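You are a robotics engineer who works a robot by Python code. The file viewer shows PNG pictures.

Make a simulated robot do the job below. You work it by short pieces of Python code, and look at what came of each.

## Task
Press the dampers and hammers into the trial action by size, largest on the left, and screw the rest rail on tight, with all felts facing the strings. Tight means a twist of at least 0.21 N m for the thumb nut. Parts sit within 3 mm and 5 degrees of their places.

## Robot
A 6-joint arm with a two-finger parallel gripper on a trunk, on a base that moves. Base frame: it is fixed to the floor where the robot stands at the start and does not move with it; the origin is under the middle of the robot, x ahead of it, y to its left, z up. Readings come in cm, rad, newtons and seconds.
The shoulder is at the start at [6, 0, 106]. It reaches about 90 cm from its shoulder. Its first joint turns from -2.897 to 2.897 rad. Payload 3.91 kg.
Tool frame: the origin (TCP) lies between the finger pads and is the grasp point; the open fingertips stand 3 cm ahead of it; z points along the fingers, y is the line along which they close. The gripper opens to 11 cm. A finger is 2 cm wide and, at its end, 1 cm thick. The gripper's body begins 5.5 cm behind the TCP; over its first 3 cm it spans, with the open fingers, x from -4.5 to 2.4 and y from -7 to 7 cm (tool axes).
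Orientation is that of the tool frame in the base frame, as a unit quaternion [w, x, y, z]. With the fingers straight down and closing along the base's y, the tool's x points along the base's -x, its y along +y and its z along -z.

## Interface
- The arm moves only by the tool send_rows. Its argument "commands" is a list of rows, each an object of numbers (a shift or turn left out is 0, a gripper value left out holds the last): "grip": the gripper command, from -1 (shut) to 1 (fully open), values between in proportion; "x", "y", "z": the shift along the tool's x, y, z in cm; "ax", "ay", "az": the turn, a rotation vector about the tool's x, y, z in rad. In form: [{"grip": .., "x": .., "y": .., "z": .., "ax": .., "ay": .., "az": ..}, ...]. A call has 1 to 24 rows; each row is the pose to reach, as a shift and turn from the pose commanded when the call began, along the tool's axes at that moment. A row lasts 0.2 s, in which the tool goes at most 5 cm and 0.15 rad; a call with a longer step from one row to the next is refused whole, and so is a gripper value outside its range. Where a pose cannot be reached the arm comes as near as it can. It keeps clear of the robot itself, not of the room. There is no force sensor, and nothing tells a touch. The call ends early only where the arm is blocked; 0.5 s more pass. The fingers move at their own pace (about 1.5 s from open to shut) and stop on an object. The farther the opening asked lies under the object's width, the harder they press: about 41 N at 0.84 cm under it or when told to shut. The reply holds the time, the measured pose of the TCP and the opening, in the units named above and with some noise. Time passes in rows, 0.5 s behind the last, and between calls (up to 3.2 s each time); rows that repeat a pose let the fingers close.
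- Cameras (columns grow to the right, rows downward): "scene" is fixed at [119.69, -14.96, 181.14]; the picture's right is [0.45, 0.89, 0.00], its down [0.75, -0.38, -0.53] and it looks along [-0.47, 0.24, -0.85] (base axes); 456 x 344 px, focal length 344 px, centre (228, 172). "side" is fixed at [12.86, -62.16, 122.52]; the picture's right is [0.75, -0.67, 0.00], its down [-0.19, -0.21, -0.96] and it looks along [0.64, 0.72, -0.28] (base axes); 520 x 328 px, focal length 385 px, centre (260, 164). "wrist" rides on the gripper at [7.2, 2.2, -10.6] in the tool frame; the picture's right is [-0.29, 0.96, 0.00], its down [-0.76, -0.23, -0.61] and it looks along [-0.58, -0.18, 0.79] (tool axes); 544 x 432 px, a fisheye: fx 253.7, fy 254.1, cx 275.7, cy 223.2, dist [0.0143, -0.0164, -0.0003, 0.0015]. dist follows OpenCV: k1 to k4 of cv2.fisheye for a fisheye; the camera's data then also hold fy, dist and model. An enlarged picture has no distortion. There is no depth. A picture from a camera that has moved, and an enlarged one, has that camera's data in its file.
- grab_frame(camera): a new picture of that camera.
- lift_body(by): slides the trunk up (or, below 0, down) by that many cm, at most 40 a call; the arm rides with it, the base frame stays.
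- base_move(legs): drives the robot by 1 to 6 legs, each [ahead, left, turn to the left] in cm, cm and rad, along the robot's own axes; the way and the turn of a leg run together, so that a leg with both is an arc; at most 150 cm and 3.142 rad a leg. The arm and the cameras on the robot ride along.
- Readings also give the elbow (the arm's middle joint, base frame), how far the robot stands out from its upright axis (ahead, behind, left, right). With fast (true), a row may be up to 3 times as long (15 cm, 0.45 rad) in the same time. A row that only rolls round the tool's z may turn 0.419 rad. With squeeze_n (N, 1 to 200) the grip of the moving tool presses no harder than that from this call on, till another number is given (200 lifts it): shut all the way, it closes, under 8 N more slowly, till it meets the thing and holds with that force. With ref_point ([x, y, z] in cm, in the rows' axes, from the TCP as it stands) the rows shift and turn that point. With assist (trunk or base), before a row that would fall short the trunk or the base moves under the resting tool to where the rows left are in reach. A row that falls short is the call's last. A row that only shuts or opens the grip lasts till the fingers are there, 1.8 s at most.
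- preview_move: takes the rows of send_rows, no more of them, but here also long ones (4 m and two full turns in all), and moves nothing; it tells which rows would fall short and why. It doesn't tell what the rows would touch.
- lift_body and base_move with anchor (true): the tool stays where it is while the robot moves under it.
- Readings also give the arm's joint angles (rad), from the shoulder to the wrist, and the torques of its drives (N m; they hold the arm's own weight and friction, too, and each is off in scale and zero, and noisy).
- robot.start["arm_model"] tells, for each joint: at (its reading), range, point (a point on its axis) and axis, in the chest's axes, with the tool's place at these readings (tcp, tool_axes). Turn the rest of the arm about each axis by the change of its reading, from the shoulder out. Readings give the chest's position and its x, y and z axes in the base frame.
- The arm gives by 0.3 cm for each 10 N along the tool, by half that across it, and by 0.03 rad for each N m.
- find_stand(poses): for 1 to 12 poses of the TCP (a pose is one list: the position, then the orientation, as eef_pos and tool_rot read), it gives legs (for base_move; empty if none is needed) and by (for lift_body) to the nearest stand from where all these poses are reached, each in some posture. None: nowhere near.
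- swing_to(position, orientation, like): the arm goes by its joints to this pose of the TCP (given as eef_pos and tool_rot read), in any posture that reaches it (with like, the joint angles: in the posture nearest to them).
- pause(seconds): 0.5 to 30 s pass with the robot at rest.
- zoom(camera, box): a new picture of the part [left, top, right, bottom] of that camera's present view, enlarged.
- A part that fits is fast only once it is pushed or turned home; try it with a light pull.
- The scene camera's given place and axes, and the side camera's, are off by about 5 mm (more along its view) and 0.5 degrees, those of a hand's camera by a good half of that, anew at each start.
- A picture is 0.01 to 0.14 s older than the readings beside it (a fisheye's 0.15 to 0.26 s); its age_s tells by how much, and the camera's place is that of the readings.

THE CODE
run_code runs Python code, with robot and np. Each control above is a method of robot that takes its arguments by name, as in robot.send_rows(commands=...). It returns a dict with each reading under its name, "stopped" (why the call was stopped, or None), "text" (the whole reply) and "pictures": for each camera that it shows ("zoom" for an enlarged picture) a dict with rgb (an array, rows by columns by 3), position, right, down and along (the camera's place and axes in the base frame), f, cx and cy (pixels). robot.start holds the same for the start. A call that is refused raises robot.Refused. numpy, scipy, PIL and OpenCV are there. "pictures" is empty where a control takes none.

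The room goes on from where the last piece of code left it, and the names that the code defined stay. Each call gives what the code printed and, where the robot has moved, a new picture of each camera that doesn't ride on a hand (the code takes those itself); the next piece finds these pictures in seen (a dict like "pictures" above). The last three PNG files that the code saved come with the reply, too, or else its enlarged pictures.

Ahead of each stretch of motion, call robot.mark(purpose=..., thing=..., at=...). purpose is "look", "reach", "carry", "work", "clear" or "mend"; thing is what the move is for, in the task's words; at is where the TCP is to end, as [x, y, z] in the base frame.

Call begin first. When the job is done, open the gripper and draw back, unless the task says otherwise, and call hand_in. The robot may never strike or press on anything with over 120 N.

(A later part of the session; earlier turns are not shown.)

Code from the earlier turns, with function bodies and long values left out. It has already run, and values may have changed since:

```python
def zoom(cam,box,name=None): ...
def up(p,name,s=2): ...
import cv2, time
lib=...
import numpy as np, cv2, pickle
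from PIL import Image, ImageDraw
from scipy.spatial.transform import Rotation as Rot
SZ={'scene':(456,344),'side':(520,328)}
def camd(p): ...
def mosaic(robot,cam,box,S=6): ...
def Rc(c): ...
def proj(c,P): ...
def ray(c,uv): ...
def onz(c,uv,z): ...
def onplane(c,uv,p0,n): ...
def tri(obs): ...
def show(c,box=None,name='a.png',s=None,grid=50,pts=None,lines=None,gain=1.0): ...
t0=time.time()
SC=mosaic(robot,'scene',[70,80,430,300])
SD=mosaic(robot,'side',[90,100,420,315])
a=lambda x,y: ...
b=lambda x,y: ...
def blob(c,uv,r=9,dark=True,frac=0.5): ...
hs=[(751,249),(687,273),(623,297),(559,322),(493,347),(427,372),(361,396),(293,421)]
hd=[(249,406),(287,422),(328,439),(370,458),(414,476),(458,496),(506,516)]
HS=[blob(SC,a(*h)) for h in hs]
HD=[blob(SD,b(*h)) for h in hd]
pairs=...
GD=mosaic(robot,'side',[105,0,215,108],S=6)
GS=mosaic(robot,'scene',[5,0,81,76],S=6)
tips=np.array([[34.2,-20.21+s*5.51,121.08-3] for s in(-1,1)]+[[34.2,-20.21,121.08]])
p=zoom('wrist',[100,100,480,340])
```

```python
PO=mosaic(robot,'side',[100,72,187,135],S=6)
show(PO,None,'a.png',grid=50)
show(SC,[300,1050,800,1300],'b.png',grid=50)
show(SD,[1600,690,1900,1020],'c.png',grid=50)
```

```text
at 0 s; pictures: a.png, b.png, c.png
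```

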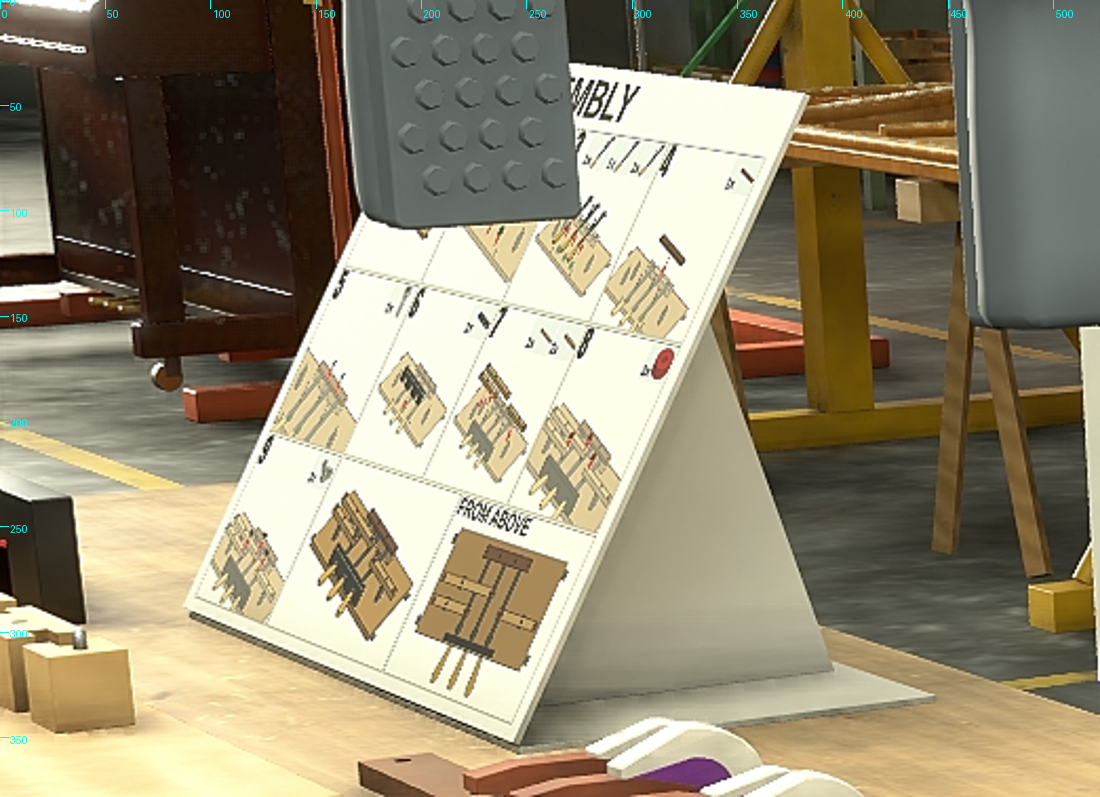

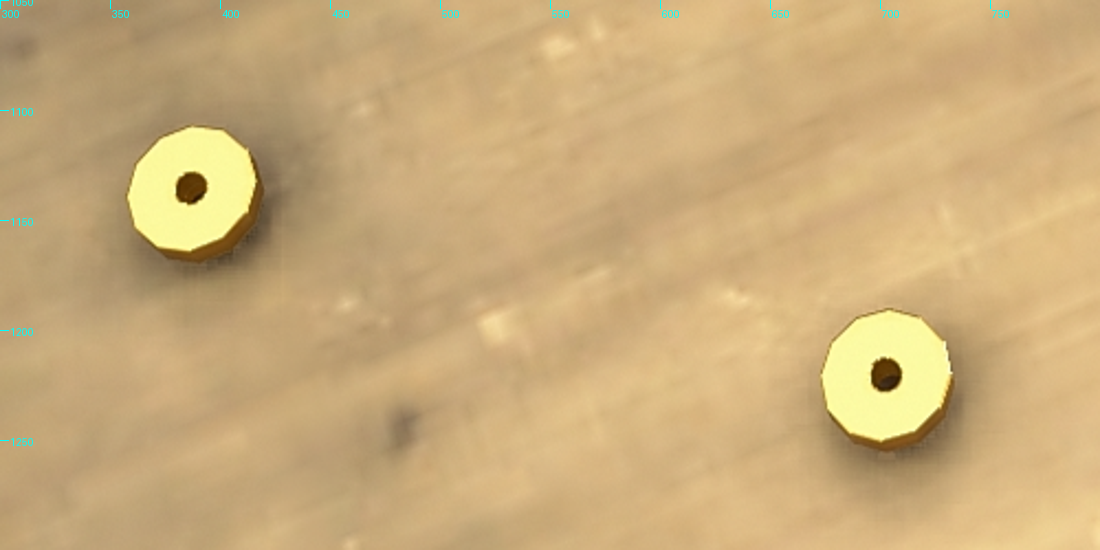

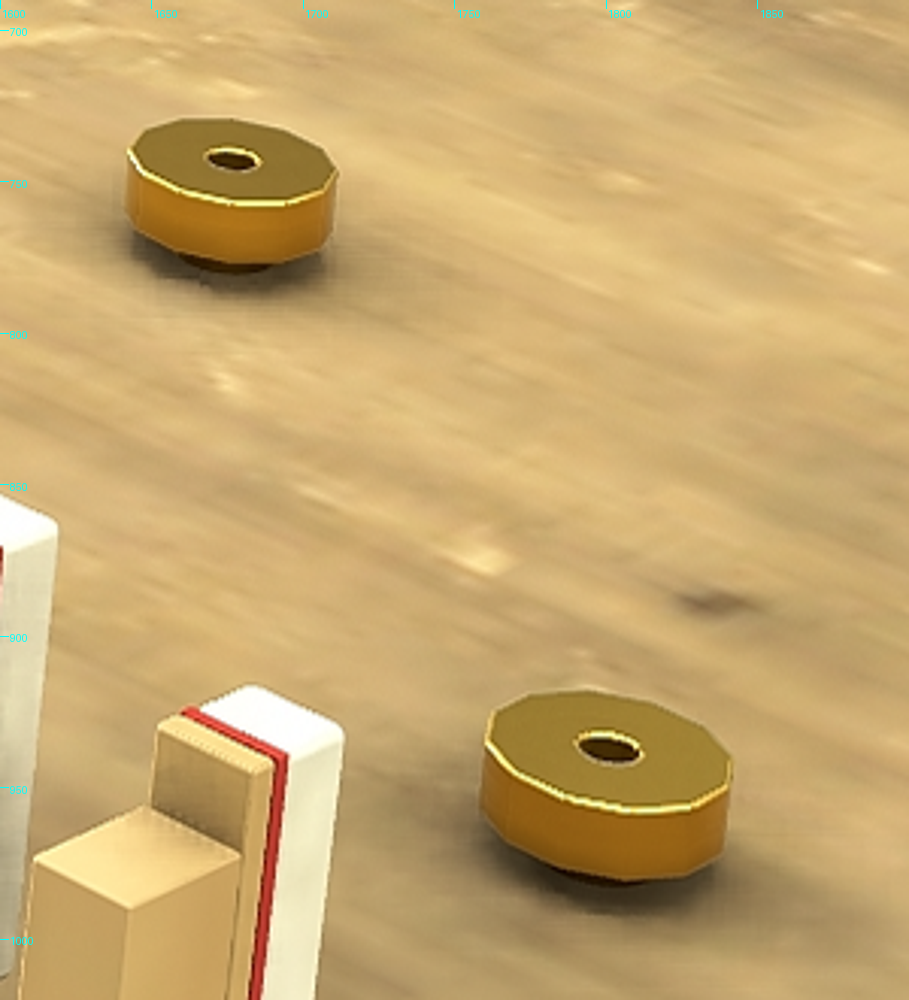

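```python
lib2=r'''
WF=dict(fx=253.7,fy=254.1,cx=275.7,cy=223.2,k=[0.0143,-0.0164,-0.0003,0.0015])
def fish(xy):
    xy=np.asarray(xy,float); r=np.linalg.norm(xy,axis=-1,keepdims=True)+1e-12; th=np.arctan(r); k=WF['k']
    td=th*(1+k[0]*th**2+k[1]*th**4+k[2]*th**6+k[3]*th**8)
    return xy/r*td*np.array([WF['fx'],WF['fy']])+np.array([WF['cx'],WF['cy']])
def wzoom(robot,xy,half):
    """wrist zoom round the normalised point xy; half = half width in fisheye px"""
    c=fish(xy)
    l,t=np.clip(c[0]-half,0,544-2*half),np.clip(c[1]-half,0,432-2*half)
    p=robot.zoom(camera='wrist',box=[float(l),float(t),float(l+2*half),float(t+2*half)])['pictures']['zoom']
    o=camd(p); o['rgb']=p['rgb']; return o
def wmosaic(robot,xr,yr,F=1200,half=None,verbose=False):
    """pinhole mosaic of the wrist camera over normalised ranges xr, yr"""
    ow,oh=int((xr[1]-xr[0])*F),int((yr[1]-yr[0])*F); CX,CY=-xr[0]*F,-yr[0]*F
    acc=np.zeros((oh,ow,3),np.float32); wt=np.zeros((oh,ow),np.float32); tried=np.zeros((oh,ow),bool)
    step=500/F; n=0
    nx=max(1,int(np.ceil((xr[1]-xr[0])/step))); ny=max(1,int(np.ceil((yr[1]-yr[0])/step)))
    sx=(xr[1]-xr[0])/nx; sy=(yr[1]-yr[0])/ny
    for j in range(ny):
        for i in range(nx):
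            x0,y0=xr[0]+i*sx,yr[0]+j*sy
            c=np.array([x0+sx/2,y0+sy/2]); hh=max(sx,sy)/2*1.08
            # fisheye box whose undistorted bounds are about the tile
            h=hh*250/(1+c@c)**0.85
            for it in range(4):
                p=wzoom(robot,c,h); n+=1
                H,W=p['rgb'].shape[:2]
                lo=np.array([-p['cx'],-p['cy']])/p['f']; hi=np.array([W-p['cx'],H-p['cy']])/p['f']
                need=max((c[0]-x0)/(c[0]-lo[0]),(x0+sx-c[0])/(hi[0]-c[0]),(c[1]-y0)/(c[1]-lo[1]),(y0+sy-c[1])/(hi[1]-c[1]))
                if verbose: print(c,h,p['f'],lo,hi,need)
                if 0<need<=0.995: break
                h*=min(max(need,1.0)*1.04,1.5)
            s=F/p['f']
            M=np.array([[s,0,CX-s*p['cx']+0.5*s-0.5],[0,s,CY-s*p['cy']+0.5*s-0.5]])
            im=cv2.warpAffine(p['rgb'].astype(np.float32),M,(ow,oh),flags=cv2.INTER_CUBIC,borderMode=cv2.BORDER_REPLICATE)
            m=np.full((H,W),0.001,np.float32); m[2:-2,2:-2]=1
            m=cv2.warpAffine(m,M,(ow,oh))
            acc+=im*m[...,None]; wt+=m
    out={k:p[k] for k in('position','right','down','along')}
    out.update(f=F,cx=CX,cy=CY,n=n,rgb=np.clip(acc/np.maximum(wt,1e-6)[...,None],0,255).astype(np.uint8))
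    return out
'''
open('lib2.py','w').write(lib2); exec(lib2)
t0=time.time()
W0=wmosaic(robot,(-0.75,0.85),(-0.42,0.26),F=1450,verbose=True)
print(time.time()-t0,W0['n'],W0['rgb'].shape)
W0b=wmosaic(robot,(0.8,2.2),(-0.6,0.3),F=1000,verbose=True)
show(W0,[700,100,2320,986],'a.png',grid=100)
show(W0b,None,'b.png',grid=100)
```

```text
[-0.59 -0.25] 34.262526776649125 1337.5 [-0.81899065 -0.47102804] [-0.41226168 -0.06429907] 0.9154504277805736
[-0.27 -0.25] 41.20369171503947 1439.6 [-0.4747152  -0.45457071] [-0.09683245 -0.07668797] 0.9808897795591179
[ 0.05 -0.25] 43.50763925698955 1449.6 [-0.13389901 -0.44888245] [ 0.24137693 -0.07360651] 0.9637543996871335
[ 0.37 -0.25] 39.327220003454734 1407.0 [ 0.19658849 -0.45998579] [ 0.58322672 -0.07334755] 0.9623415811707906
[ 0.69 -0.25] 31.824077005217582 1310.9 [ 0.51048898 -0.47539858] [ 0.92547105 -0.06041651] 0.8967025450155921
[-0.59  0.09] 35.4272552596031 1374.1 [-0.81071247 -0.09911942] [-0.41481697  0.29677607] 0.9133304807680326
[-0.27  0.09] 42.959661004294546 1439.6 [-0.47207558 -0.09217838] [-0.09419283  0.28570436] 0.9331513284324192
[0.05 0.09] 45.490455525050955 1463.6 [-0.1328915 -0.0913501] [0.23879475 0.28033616] 0.9374133461932607
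[0.37 0.09] 40.909862692766836 1424.1 [ 0.19549189 -0.09318166] [0.57748754 0.28881399] 0.92804051075444
[0.69 0.09] 32.8128627817254 1354.6 [ 0.5141001  -0.10165362] [0.91569467 0.29994094] 0.9096082661138016
12.393400192260742 10 (985, 2320, 3)
[ 1.03333333 -0.375     ] 32.12728363259704 844.2 [ 0.77754087 -0.73643686] [ 1.42193793 -0.0920398 ] 0.912197832731314
[ 1.5   -0.375] 22.315301224555757 775.4 [ 1.21679133 -0.75702863] [ 1.91836471 -0.05545525] 0.8238919247115963
[ 1.96666667 -0.375     ] 16.01755370740259 1036.6 [ 1.35905846 -0.60717731] [ 1.88385105 -0.08238472] 0.9690869429728887
[1.03333333 0.075     ] 33.89685650119404 909.7 [ 0.78894141 -0.21138837] [1.38694075 0.38661097] 0.9547505884822403
[1.5   0.075] 23.099433589725155 883.8 [ 1.19619823 -0.22301426] [1.81172211 0.39250962] 0.7680446927374299
[1.96666667 0.075     ] 16.393930473822927 1167.3 [ 1.33487535 -0.16174077] [1.80090808 0.30429196] 0.9812816992182024
at 0 s; pictures: a.png, b.png
```

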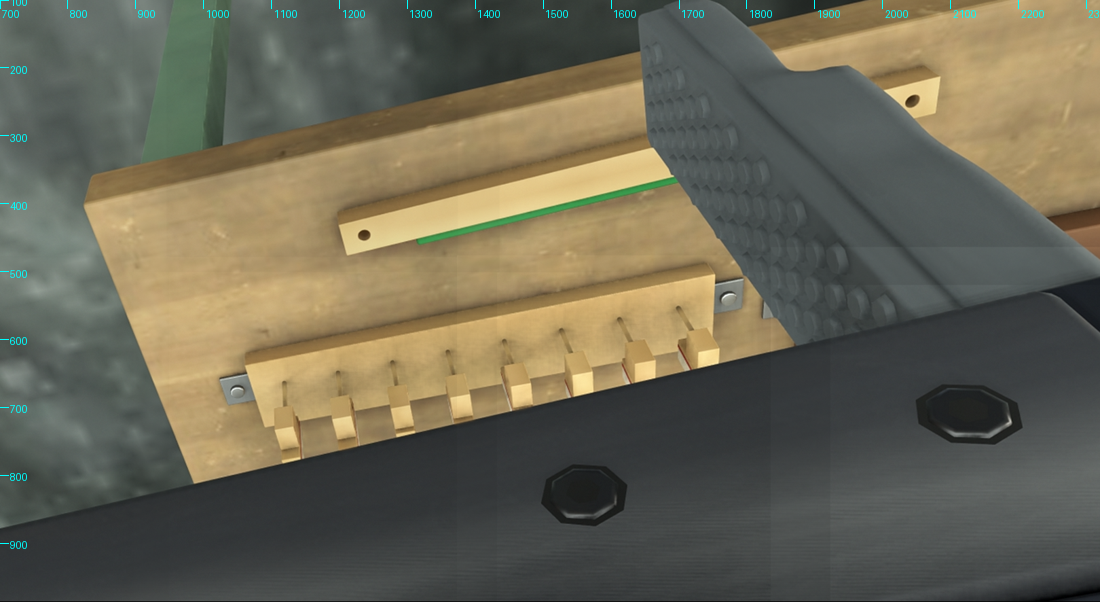

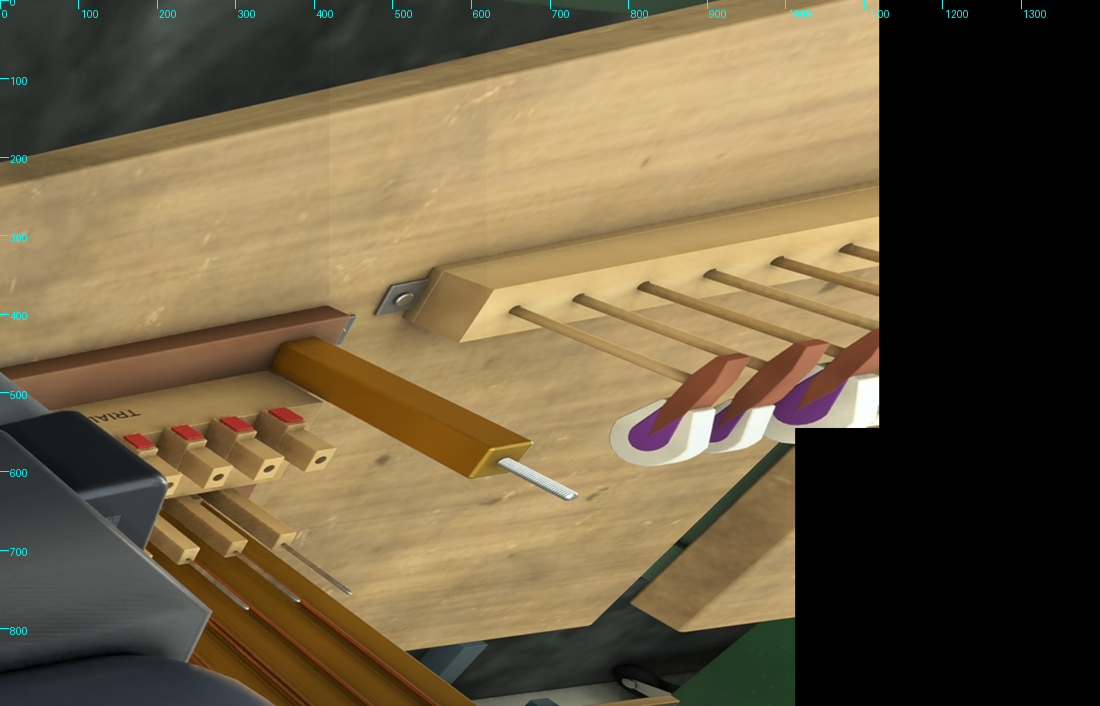

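```python
from scipy.optimize import least_squares
a2=lambda x,y:(150+x/1.5,450+y/1.5); b2=lambda x,y:(1000+x/1.5,600+y/1.5); c1=lambda x,y:(1450+x/1.75,70+y/1.75)
w0=lambda x,y:(700+x/0.679,100+y/0.679); wb=lambda x,y:(x/0.7857,y/0.7857)
nS=lambda x,y:(300+x/2.2,1050+y/2.2); nD=lambda x,y:(1600+x/3.03,690+y/3.03)
gd=lambda x,y:(x/1.543,y/1.543); gs=lambda x,y:(x/2.193,y/2.193)
IM={'SC':(SC,'scene'),'SD':(SD,'side'),'W0':(W0,'wrist'),'W0b':(W0b,'wrist'),'GD':(GD,'side'),'GS':(GS,'scene')}
O={}
def add(n,**k): O.setdefault(n,{}).update({i:np.array(v,float) for i,v in k.items()})
for i in range(8): add(f'h{i}',SC=HS[i][0])
for i in range(7): add(f'h{i}',SD=HD[i][0])
for i,q in enumerate([(320,460),(268,468),(218,477)]): add(f'h{i}',W0b=blob(W0b,wb(*q),r=10)[0])
for k,(s,d) in pairs.items():
    if not k.startswith('post'): add(k,SC=a(*s),SD=b(*d))
add('railL',SC=blob(SC,a2(1047,68),r=11)[0],SD=blob(SD,b(237,922),r=14)[0],W0=blob(W0,w0(912,100),r=16)[0])
add('railR',SC=blob(SC,a2(278,373),r=11)[0],SD=blob(SD,b2(344,795),r=16)[0],W0=blob(W0,w0(363,235),r=16)[0])
add('rNR',SC=a2(237,365),SD=b2(351,847),W0=w0(340,225)); add('rFR',SC=a2(253,412),SD=b2(427,803),W0=w0(347,254))
add('rNL',SC=a2(1067,37),SD=b(187,917),W0=w0(940,77)); add('rFL',SC=a2(1090,79),SD=b(243,899),W0=w0(937,112))
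add('dNR',SC=a2(74,661),SD=b2(966,879),W0=w0(245,364)); add('dNL',SC=a2(888,359),SD=b2(33,333),W0=w0(714,274))
add('dsR',SC=a2(63,756),SD=b2(1101,889),W0=w0(236,393)); add('dsL',SC=a2(948,419),W0=w0(728,299))
for i,(s,w_) in enumerate(zip([(146,335),(238,388),(336,443),(441,503),(553,567),(673,636),(802,709),(941,789)],[(679,308),(620,319),(561,330),(504,341),(448,352),(393,362),(338,372),(284,383)])): add(f'dw{i}',SD=b2(*s),W0=w0(*w_))
add('studL',W0b=wb(573,495)); add('hNR',SC=c1(104,545),W0b=wb(494,289)); add('hFR',SC=c1(167,633),W0b=wb(461,342),SD=b(63,494))
add('baseNL',W0b=wb(348,316),SD=b(77,586))
add('nut0',SC=nS(886,375),SD=nD(233,159)); add('nut1',SC=nS(191,187),SD=nD(608,747))
add('wt0',SD=b(390,250),W0b=wb(350,593)); add('wb0',SD=b(394,360),W0b=wb(286,545))
def adj(c,d):
    o=dict(c); R=Rot.from_rotvec(d[3:6]).as_matrix()@Rc(c); o['position']=c['position']+d[:3]; o['right'],o['down'],o['along']=R.T; return o
names=[n for n in O if len(O[n])>1]
P0=np.array([tri([(IM[i][0],uv) for i,uv in O[n].items()])[0] for n in names])
ci={'scene':0,'side':1,'wrist':2}
groups=[[f'h{i}' for i in range(7)],['railL','railR','rNR','rFR','rNL','rFL'],['dNR','dNL']+[f'dw{i}' for i in range(8)],['baseNR','baseFR','baseNL'],['scrNR','scrFR','scrH','dsR','dsL'],['nut0','nut1'],['studL','studR'],['boardTRF','boardTRN','boardTLN'],['hNR','hFR']]
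def res(x,det=False):
    D=x[:18].reshape(3,6); P=x[18:].reshape(-1,3); C={i:adj(c,D[ci[t]]) for i,(c,t) in IM.items()}
    r=[];dd=[]
    for n,p in zip(names,P):
        for i,uv in O[n].items():
            e=proj(C[i],p)-uv; r+=list(e/1.0); dd.append((n,i,e))
    for g in groups:
        z=np.array([P[names.index(n),2] for n in g]); r+=list((z-z.mean())/0.02)
    r+=list((P[names.index('wt0'),:2]-P[names.index('wb0'),:2])/0.03)
    for k,(sp,sr) in enumerate([(0.45,0.007),(0.45,0.007),(0.25,0.004)]): r+=list(D[k,:3]/sp)+list(D[k,3:]/sr)
    return dd if det else np.array(r)
s=least_squares(res,np.r_[np.zeros(18),P0.ravel()],loss='soft_l1')
D=s.x[:18].reshape(3,6); PP=dict(zip(names,s.x[18:].reshape(-1,3)))
np.set_printoptions(precision=3,suppress=True,linewidth=160)
print(D[:,:3],np.degrees(D[:,3:]))
for n in names: print(n,PP[n],[(i,e.round(1)) for m,i,e in res(s.x,True) if m==n])
```

```text
[[-0.049  0.248 -0.324]
 [-0.559 -0.418  0.351]
 [ 0.142  0.028 -0.004]] [[-0.194 -0.305  0.09 ]
 [ 0.026 -0.015  0.296]
 [ 0.45   0.156 -0.195]]
h0 [75.356 33.451 90.124] [('SC', array([-0.1,  0.4])), ('SD', array([ 0. , -0.2])), ('W0b', array([ 0.1, -0.3]))]
h1 [75.162 30.415 90.123] [('SC', array([-0.1,  0.3])), ('SD', array([ 0.1, -0.1])), ('W0b', array([ 0.1, -0.3]))]
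h2 [74.973 27.376 90.124] [('SC', array([-0. ,  0.2])), ('SD', array([ 0. , -0.1])), ('W0b', array([ 0. , -0.2]))]
h3 [74.772 24.338 90.123] [('SC', array([-0. ,  0.1])), ('SD', array([-0. , -0.1]))]
h4 [74.588 21.292 90.122] [('SC', array([-0.1,  0.1])), ('SD', array([-0.1, -0.1]))]
h5 [74.395 18.254 90.122] [('SC', array([-0.,  0.])), ('SD', array([-0. , -0.1]))]
h6 [74.206 15.223 90.122] [('SC', array([-0., -0.])), ('SD', array([ 0. , -0.1]))]
studR [71.47   7.684 98.099] [('SC', array([0. , 0.4])), ('SD', array([-0.2,  0.3]))]
studL [73.373 38.222 98.09 ] [('SC', array([-0.2, -0.1])), ('SD', array([-0.8,  0.3])), ('W0b', array([0.1, 2.1]))]
baseNR [69.128  4.964 81.239] [('SC', array([-0. , -0.2])), ('SD', array([ 0.1, -0.2]))]
baseFR [86.082  3.903 81.244] [('SC', array([0. , 0.3])), ('SD', array([-0.2,  0.2]))]
scrNR [71.461  3.554 80.058] [('SC', array([-0.1, -0.5])), ('SD', array([ 0.3, -0.3]))]
scrFR [83.579  2.81  80.062] [('SC', array([ 0.4, -0.8])), ('SD', array([0.7, 0.3]))]
scrH [72.037 45.883 80.061] [('SC', array([ 0. , -0.1])), ('SD', array([0.1, 0. ]))]
railL [58.535  9.786 81.082] [('SC', array([0.2, 0.5])), ('SD', array([0., 0.])), ('W0', array([-0.1, -0.3]))]
boardTRF [ 85.383   8.91  104.301] [('SC', array([ 0.3, -0.7])), ('SD', array([0.7, 0.6]))]
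boardTRN [ 84.477   9.008 104.296] [('SC', array([-0.1,  0. ])), ('SD', array([-0. , -0.3]))]
boardTLN [ 86.196  35.315 104.3  ] [('SC', array([-0.1,  0.4])), ('SD', array([-0.4, -0.2]))]
blockFR [79.819  8.291 85.666] [('SC', array([ 0.2, -0.6])), ('SD', array([0.5, 0.2]))]
railR [ 57.858 -20.808  81.076] [('SC', array([0. , 0.3])), ('SD', array([-0.5, -0.3])), ('W0', array([-0.6,  0.2]))]
rNR [ 56.756 -22.037  81.068] [('SC', array([ 0. , -0.3])), ('SD', array([-0.1, -1.4])), ('W0', array([-1.1, -0. ]))]
rFR [ 58.897 -22.111  81.081] [('SC', array([0.1, 0.1])), ('SD', array([-0.6,  0.5])), ('W0', array([-0.1,  1.4]))]
rNL [57.524 11.106 81.085] [('SC', array([0.1, 0.2])), ('SD', array([0.1, 1.2])), ('W0', array([0.3, 0. ]))]
rFL [59.654 11.124 81.08 ] [('SC', array([ 1. , -0.5])), ('SD', array([-0.8,  0.2])), ('W0', array([-0.7,  0.7]))]
dNR [ 65.247 -30.632  80.849] [('SC', array([-0.1,  0.6])), ('SD', array([-1.3,  0. ])), ('W0', array([-0.7,  0.9]))]
dNL [67.123 -0.822 80.841] [('SC', array([-0.9, -0.3])), ('SD', array([ 0.6, -2.5])), ('W0', array([ 0.3, -0.5]))]
dsR [ 68.003 -32.062  80.066] [('SC', array([-0.2, -0.1])), ('SD', array([0.4, 0.3])), ('W0', array([ 1.5, -0.4]))]
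dsL [69.998  0.244 80.061] [('SC', array([-0.4,  0.2])), ('W0', array([0.3, 0. ]))]
dw0 [69.108 -3.028 80.851] [('SD', array([ 0.3, -0.1])), ('W0', array([ 0.1, -0.4]))]
dw1 [68.866 -6.678 80.849] [('SD', array([ 0.2, -0.3])), ('W0', array([-0. , -0.3]))]
dw2 [ 68.621 -10.352  80.856] [('SD', array([0.5, 0.6])), ('W0', array([ 0.6, -0.3]))]
dw3 [ 68.404 -13.994  80.854] [('SD', array([0.4, 0.3])), ('W0', array([ 0.4, -0.3]))]
dw4 [ 68.191 -17.629  80.852] [('SD', array([ 0.4, -0. ])), ('W0', array([ 0.3, -0.5]))]
dw5 [ 67.952 -21.265  80.848] [('SD', array([-0.1, -0.3])), ('W0', array([-0.2, -0. ]))]
dw6 [ 67.709 -24.92   80.851] [('SD', array([-0.2,  0.3])), ('W0', array([0.1, 0.4]))]
dw7 [ 67.489 -28.579  80.851] [('SD', array([ 0.3, -0.1])), ('W0', array([ 0.2, -0.6]))]
hNR [70.157 47.22  83.339] [('SC', array([-0.5, -0.3])), ('W0b', array([0.3, 0.8]))]
hFR [74.138 47.01  83.35 ] [('SC', array([0.7, 0.2])), ('W0b', array([-0.9, -0.2])), ('SD', array([-1.3, -0. ]))]
baseNL [71.306 41.111 81.241] [('W0b', array([-0. , -0.2])), ('SD', array([ 0.2, -0.2]))]
nut0 [ 92.426 -14.016  80.922] [('SC', array([ 0. , -0.1])), ('SD', array([ 0.1, -0. ]))]
nut1 [ 81.757 -26.07   80.923] [('SC', array([-0. ,  0.1])), ('SD', array([-0.1,  0. ]))]
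wt0 [82.438 33.04  95.612] [('SD', array([0.4, 1.3])), ('W0b', array([1. , 0.1]))]
wb0 [82.437 33.048 90.941] [('SD', array([-0.7, -0.7])), ('W0b', array([-1.3,  0.2]))]
at 0 s; pictures: none, as the robot has not moved
```

```python
CAL={'scene':D[0].copy(),'side':D[1].copy()}
SCc,SDc,W0c,W0bc=adj(SC,D[0]),adj(SD,D[1]),adj(W0,D[2]),adj(W0b,D[2])
def frame(p0,p1):
    v=(p0-p1); v[2]=0; v/=np.linalg.norm(v); return np.array([[v[1],-v[0],0],v,[0,0,1]]).T
RA=frame(PP['h0'],PP['h6']); OA=PP['h0']-RA[:,1]*3.5*3.044; OA[2]=0
RD=frame(PP['dw0'],PP['dw7']); OD=(PP['dw0']+PP['dw7'])/2; OD[2]=0
print('yawA',np.degrees(np.arctan2(RA[1,0],RA[0,0])),OA,'yawD',np.degrees(np.arctan2(RD[1,0],RD[0,0])),OD)
LA=lambda P:(P-OA)@RA
for n in ['studR','studL','baseNR','baseFR','baseNL','boardTRF','boardTRN','boardTLN','blockFR','wt0','wb0','hNR','hFR']: print(n,LA(PP[n]))
show(SDc,[1560,880,1760,1160],'a.png',s=3.6,grid=20)
show(SDc,[650,230,950,530],'b.png',s=3.5,grid=20)
show(SDc,[200,150,640,560],'c.png',s=2.5,grid=20)
```

```text
yawA -3.611422002830549 [74.685 22.818  0.   ] yawD -3.6247831799896524 [ 68.298 -15.803   0.   ]
studR [ -2.256 -15.306  98.099]
studL [-2.28 15.29 98.09]
baseNR [ -4.421 -18.168  81.239]
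baseFR [ 12.566 -18.159  81.244]
baseNL [-4.524 18.043 81.241]
boardTRF [ 11.553 -13.207 104.301]
boardTRN [ 10.643 -13.166 104.296]
boardTLN [ 10.701  13.197 104.3  ]
blockFR [  6.039 -14.175  85.666]
wt0 [ 7.094 10.69  95.612]
wb0 [ 7.092 10.698 90.941]
hNR [-6.056 24.068 83.339]
hFR [-2.07  24.109 83.35 ]
at 0 s; pictures: a.png, b.png, c.png
```

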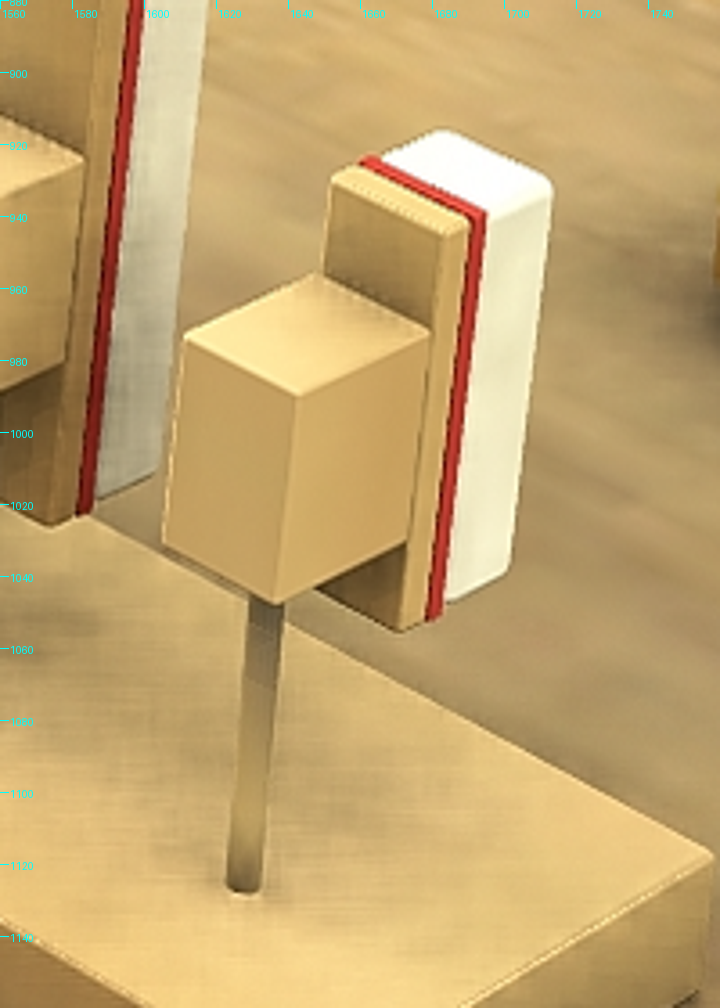

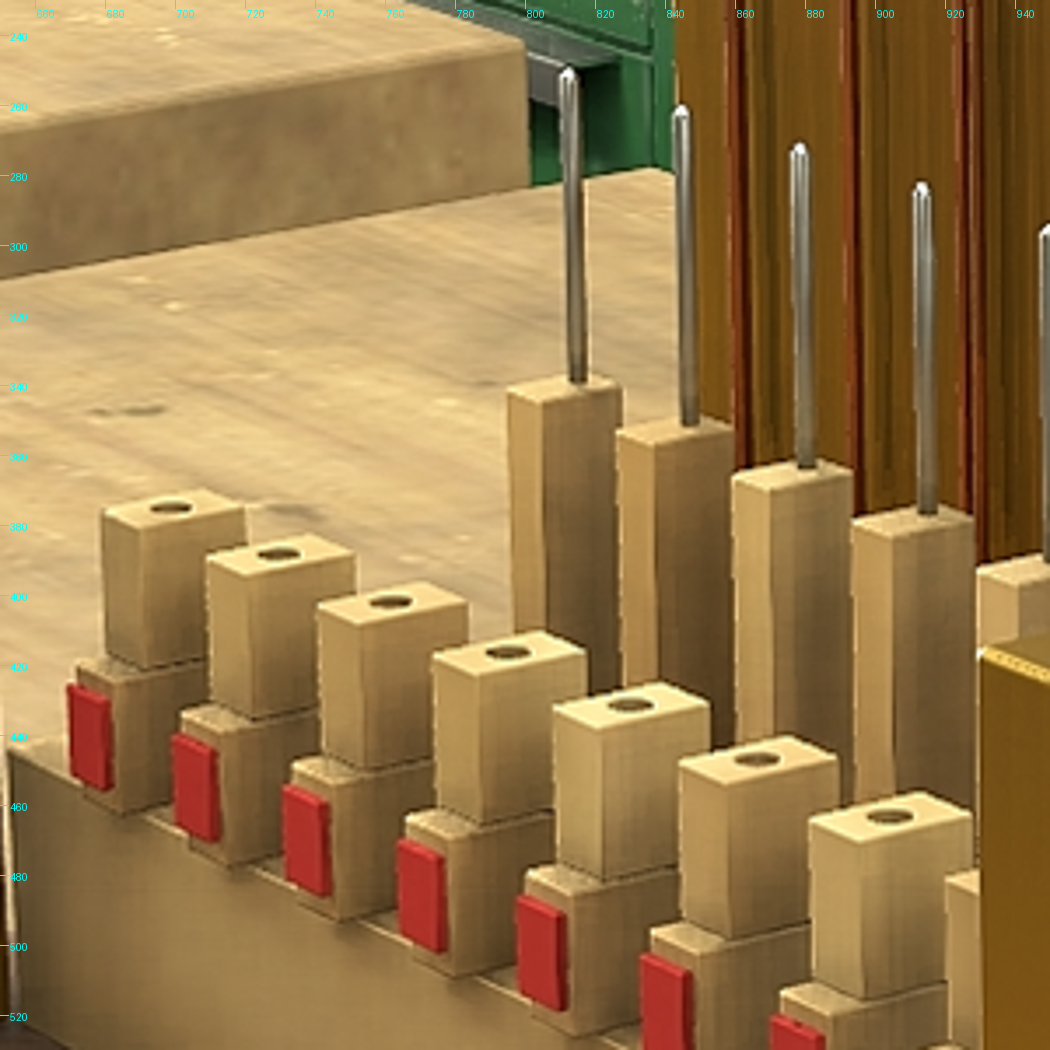

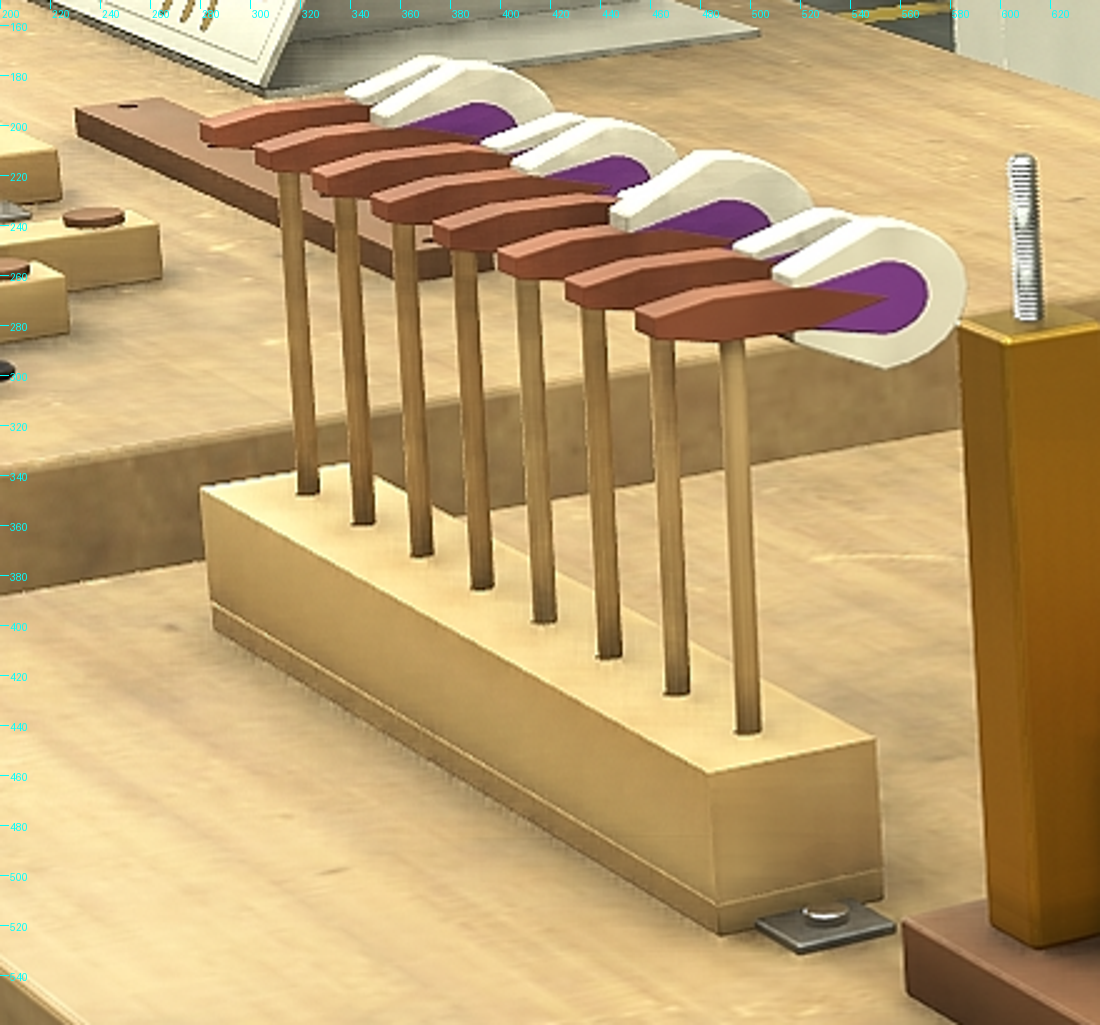

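```python
pa=lambda x,y:(1560+x/3.6,880+y/3.6); pb=lambda x,y:(650+x/3.5,230+y/3.5); pc=lambda x,y:(200+x/2.5,150+y/2.5)
LD=lambda P:(P-OD)@RD
w7=PP['dw7']; 
# block top near-right corner by triangulation
P=tri([(SDc,pa(297,396)),(SCc,a2(81,618))]); print(P,LD(P[0])-LD(w7))
zb=P[0][2]
for q in [(183,337),(430,332),(322,275)]: print(LD(onz(SDc,pa(*q),zb))-LD(w7))
pr=P[0]
for q in [(277,603),(406,543),(450,233),(472,222),(488,212),(555,188),(510,573),(400,632)]: print(q,LD(onplane(SDc,pa(*q),pr,RD[:,1]))-LD(w7)+[0,0,w7[2]])
print('butt'); 
for q in [(808,816),(865,833),(972,811),(918,792)]: print(LA(onz(SDc,pb(*q),90.122))-LA(PP['h6']))
pr=onz(SDc,pb(865,833),90.122); print(LA(onplane(SDc,pb(866,998),pr,RA[:,1])),LA(onplane(SDc,pb(838,1008),pr,RA[:,1])))
print('lever')
for q in [(507,386),(541,400),(620,384)]: print(LA(onz(SDc,pb(*q),90.94))-LA(PP['wb0']))
print('hammer rack')
for q in [(708,772),(876,737),(201,488),(747,731),(677,692),(609,656),(543,620),(481,587),(422,554),(363,522),(308,492)]: print(LA(onz(SDc,pc(*q),83.345)))
print('table',LA(onplane(SDc,pc(720,933),PP['hNR'],RA[:,1])))
h0=onz(SDc,pc(747,731),83.345)
for q in [(654,317),(654,339),(720,290),(720,340),(795,283),(795,343),(887,298),(885,222),(885,368),(967,290),(927,295)]: print(q,LA(onplane(SDc,pc(*q),h0-RA[:,1]*0.5,RA[:,1]))-LA(h0)*[1,1,0])
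print('post',LA(onplane(SDc,b(578,473),OA+RA[:,0]*(-3.35),RA[:,0])))
for q in [(129,346),(153,392),(200,372),(178,328)]: print(LA(onz(SCc,a(*q),94.5)))
```

```text
(array([ 66.732, -29.147,  86.15 ]), array([0.009, 0.009])) [-0.72  -0.616  5.299]
[-0.711  0.551  5.299]
[ 0.994 -0.675  5.299]
[1.036 0.465 5.299]
(277, 603) [-0.737 -0.616 84.2  ]
(406, 543) [ 1.009 -0.616 84.1  ]
(450, 233) [ 1.239 -0.616 86.971]
(472, 222) [ 1.538 -0.616 86.968]
(488, 212) [ 1.755 -0.616 86.987]
(555, 188) [ 2.694 -0.616 86.885]
(510, 573) [ 2.565 -0.616 83.21 ]
(400, 632) [ 1.038 -0.616 83.228]
butt
[-0.837  0.661  0.   ]
[-0.656 -0.364  0.   ]
[ 0.957 -0.475  0.   ]
[0.864 0.602 0.   ]
[-0.681 -7.975 87.881] [-1.122 -7.975 87.841]
lever
[-1.146  0.131 -0.001]
[-1.177 -0.858 -0.001]
[ 0.26  -0.819 -0.001]
hammer rack
[-6.044 24.125 83.345]
[-1.972 24.142 83.345]
[-6.052 54.076 83.345]
[-4.056 26.325 83.345]
[-4.021 30.023 83.345]
[-4.049 33.631 83.345]
[-4.041 37.361 83.345]
[-4.062 40.942 83.345]
[-4.025 44.62  83.345]
[-4.024 48.357 83.345]
[-4.016 51.993 83.345]
table [-6.048 24.068 79.609]
(654, 317) [-1.751 -0.5   93.266]
(654, 339) [-1.787 -0.5   92.779]
(720, 290) [-0.173 -0.5   93.638]
(720, 340) [-0.251 -0.5   92.524]
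(795, 283) [ 1.61  -0.5   93.536]
(795, 343) [ 1.52  -0.5   92.187]
(887, 298) [ 3.806 -0.5   92.873]
(885, 222) [ 3.865 -0.5   94.602]
(885, 368) [ 3.658 -0.5   91.285]
(967, 290) [ 5.786 -0.5   92.768]
(927, 295) [ 4.79  -0.5   92.798]
post [ -3.35  -16.592  94.636]
[ -3.447 -16.326  94.5  ]
[ -1.12 -16.27  94.5 ]
[ -1.234 -14.226  94.5  ]
[ -3.455 -14.223  94.5  ]
at 0 s; pictures: none, as the robot has not moved
```

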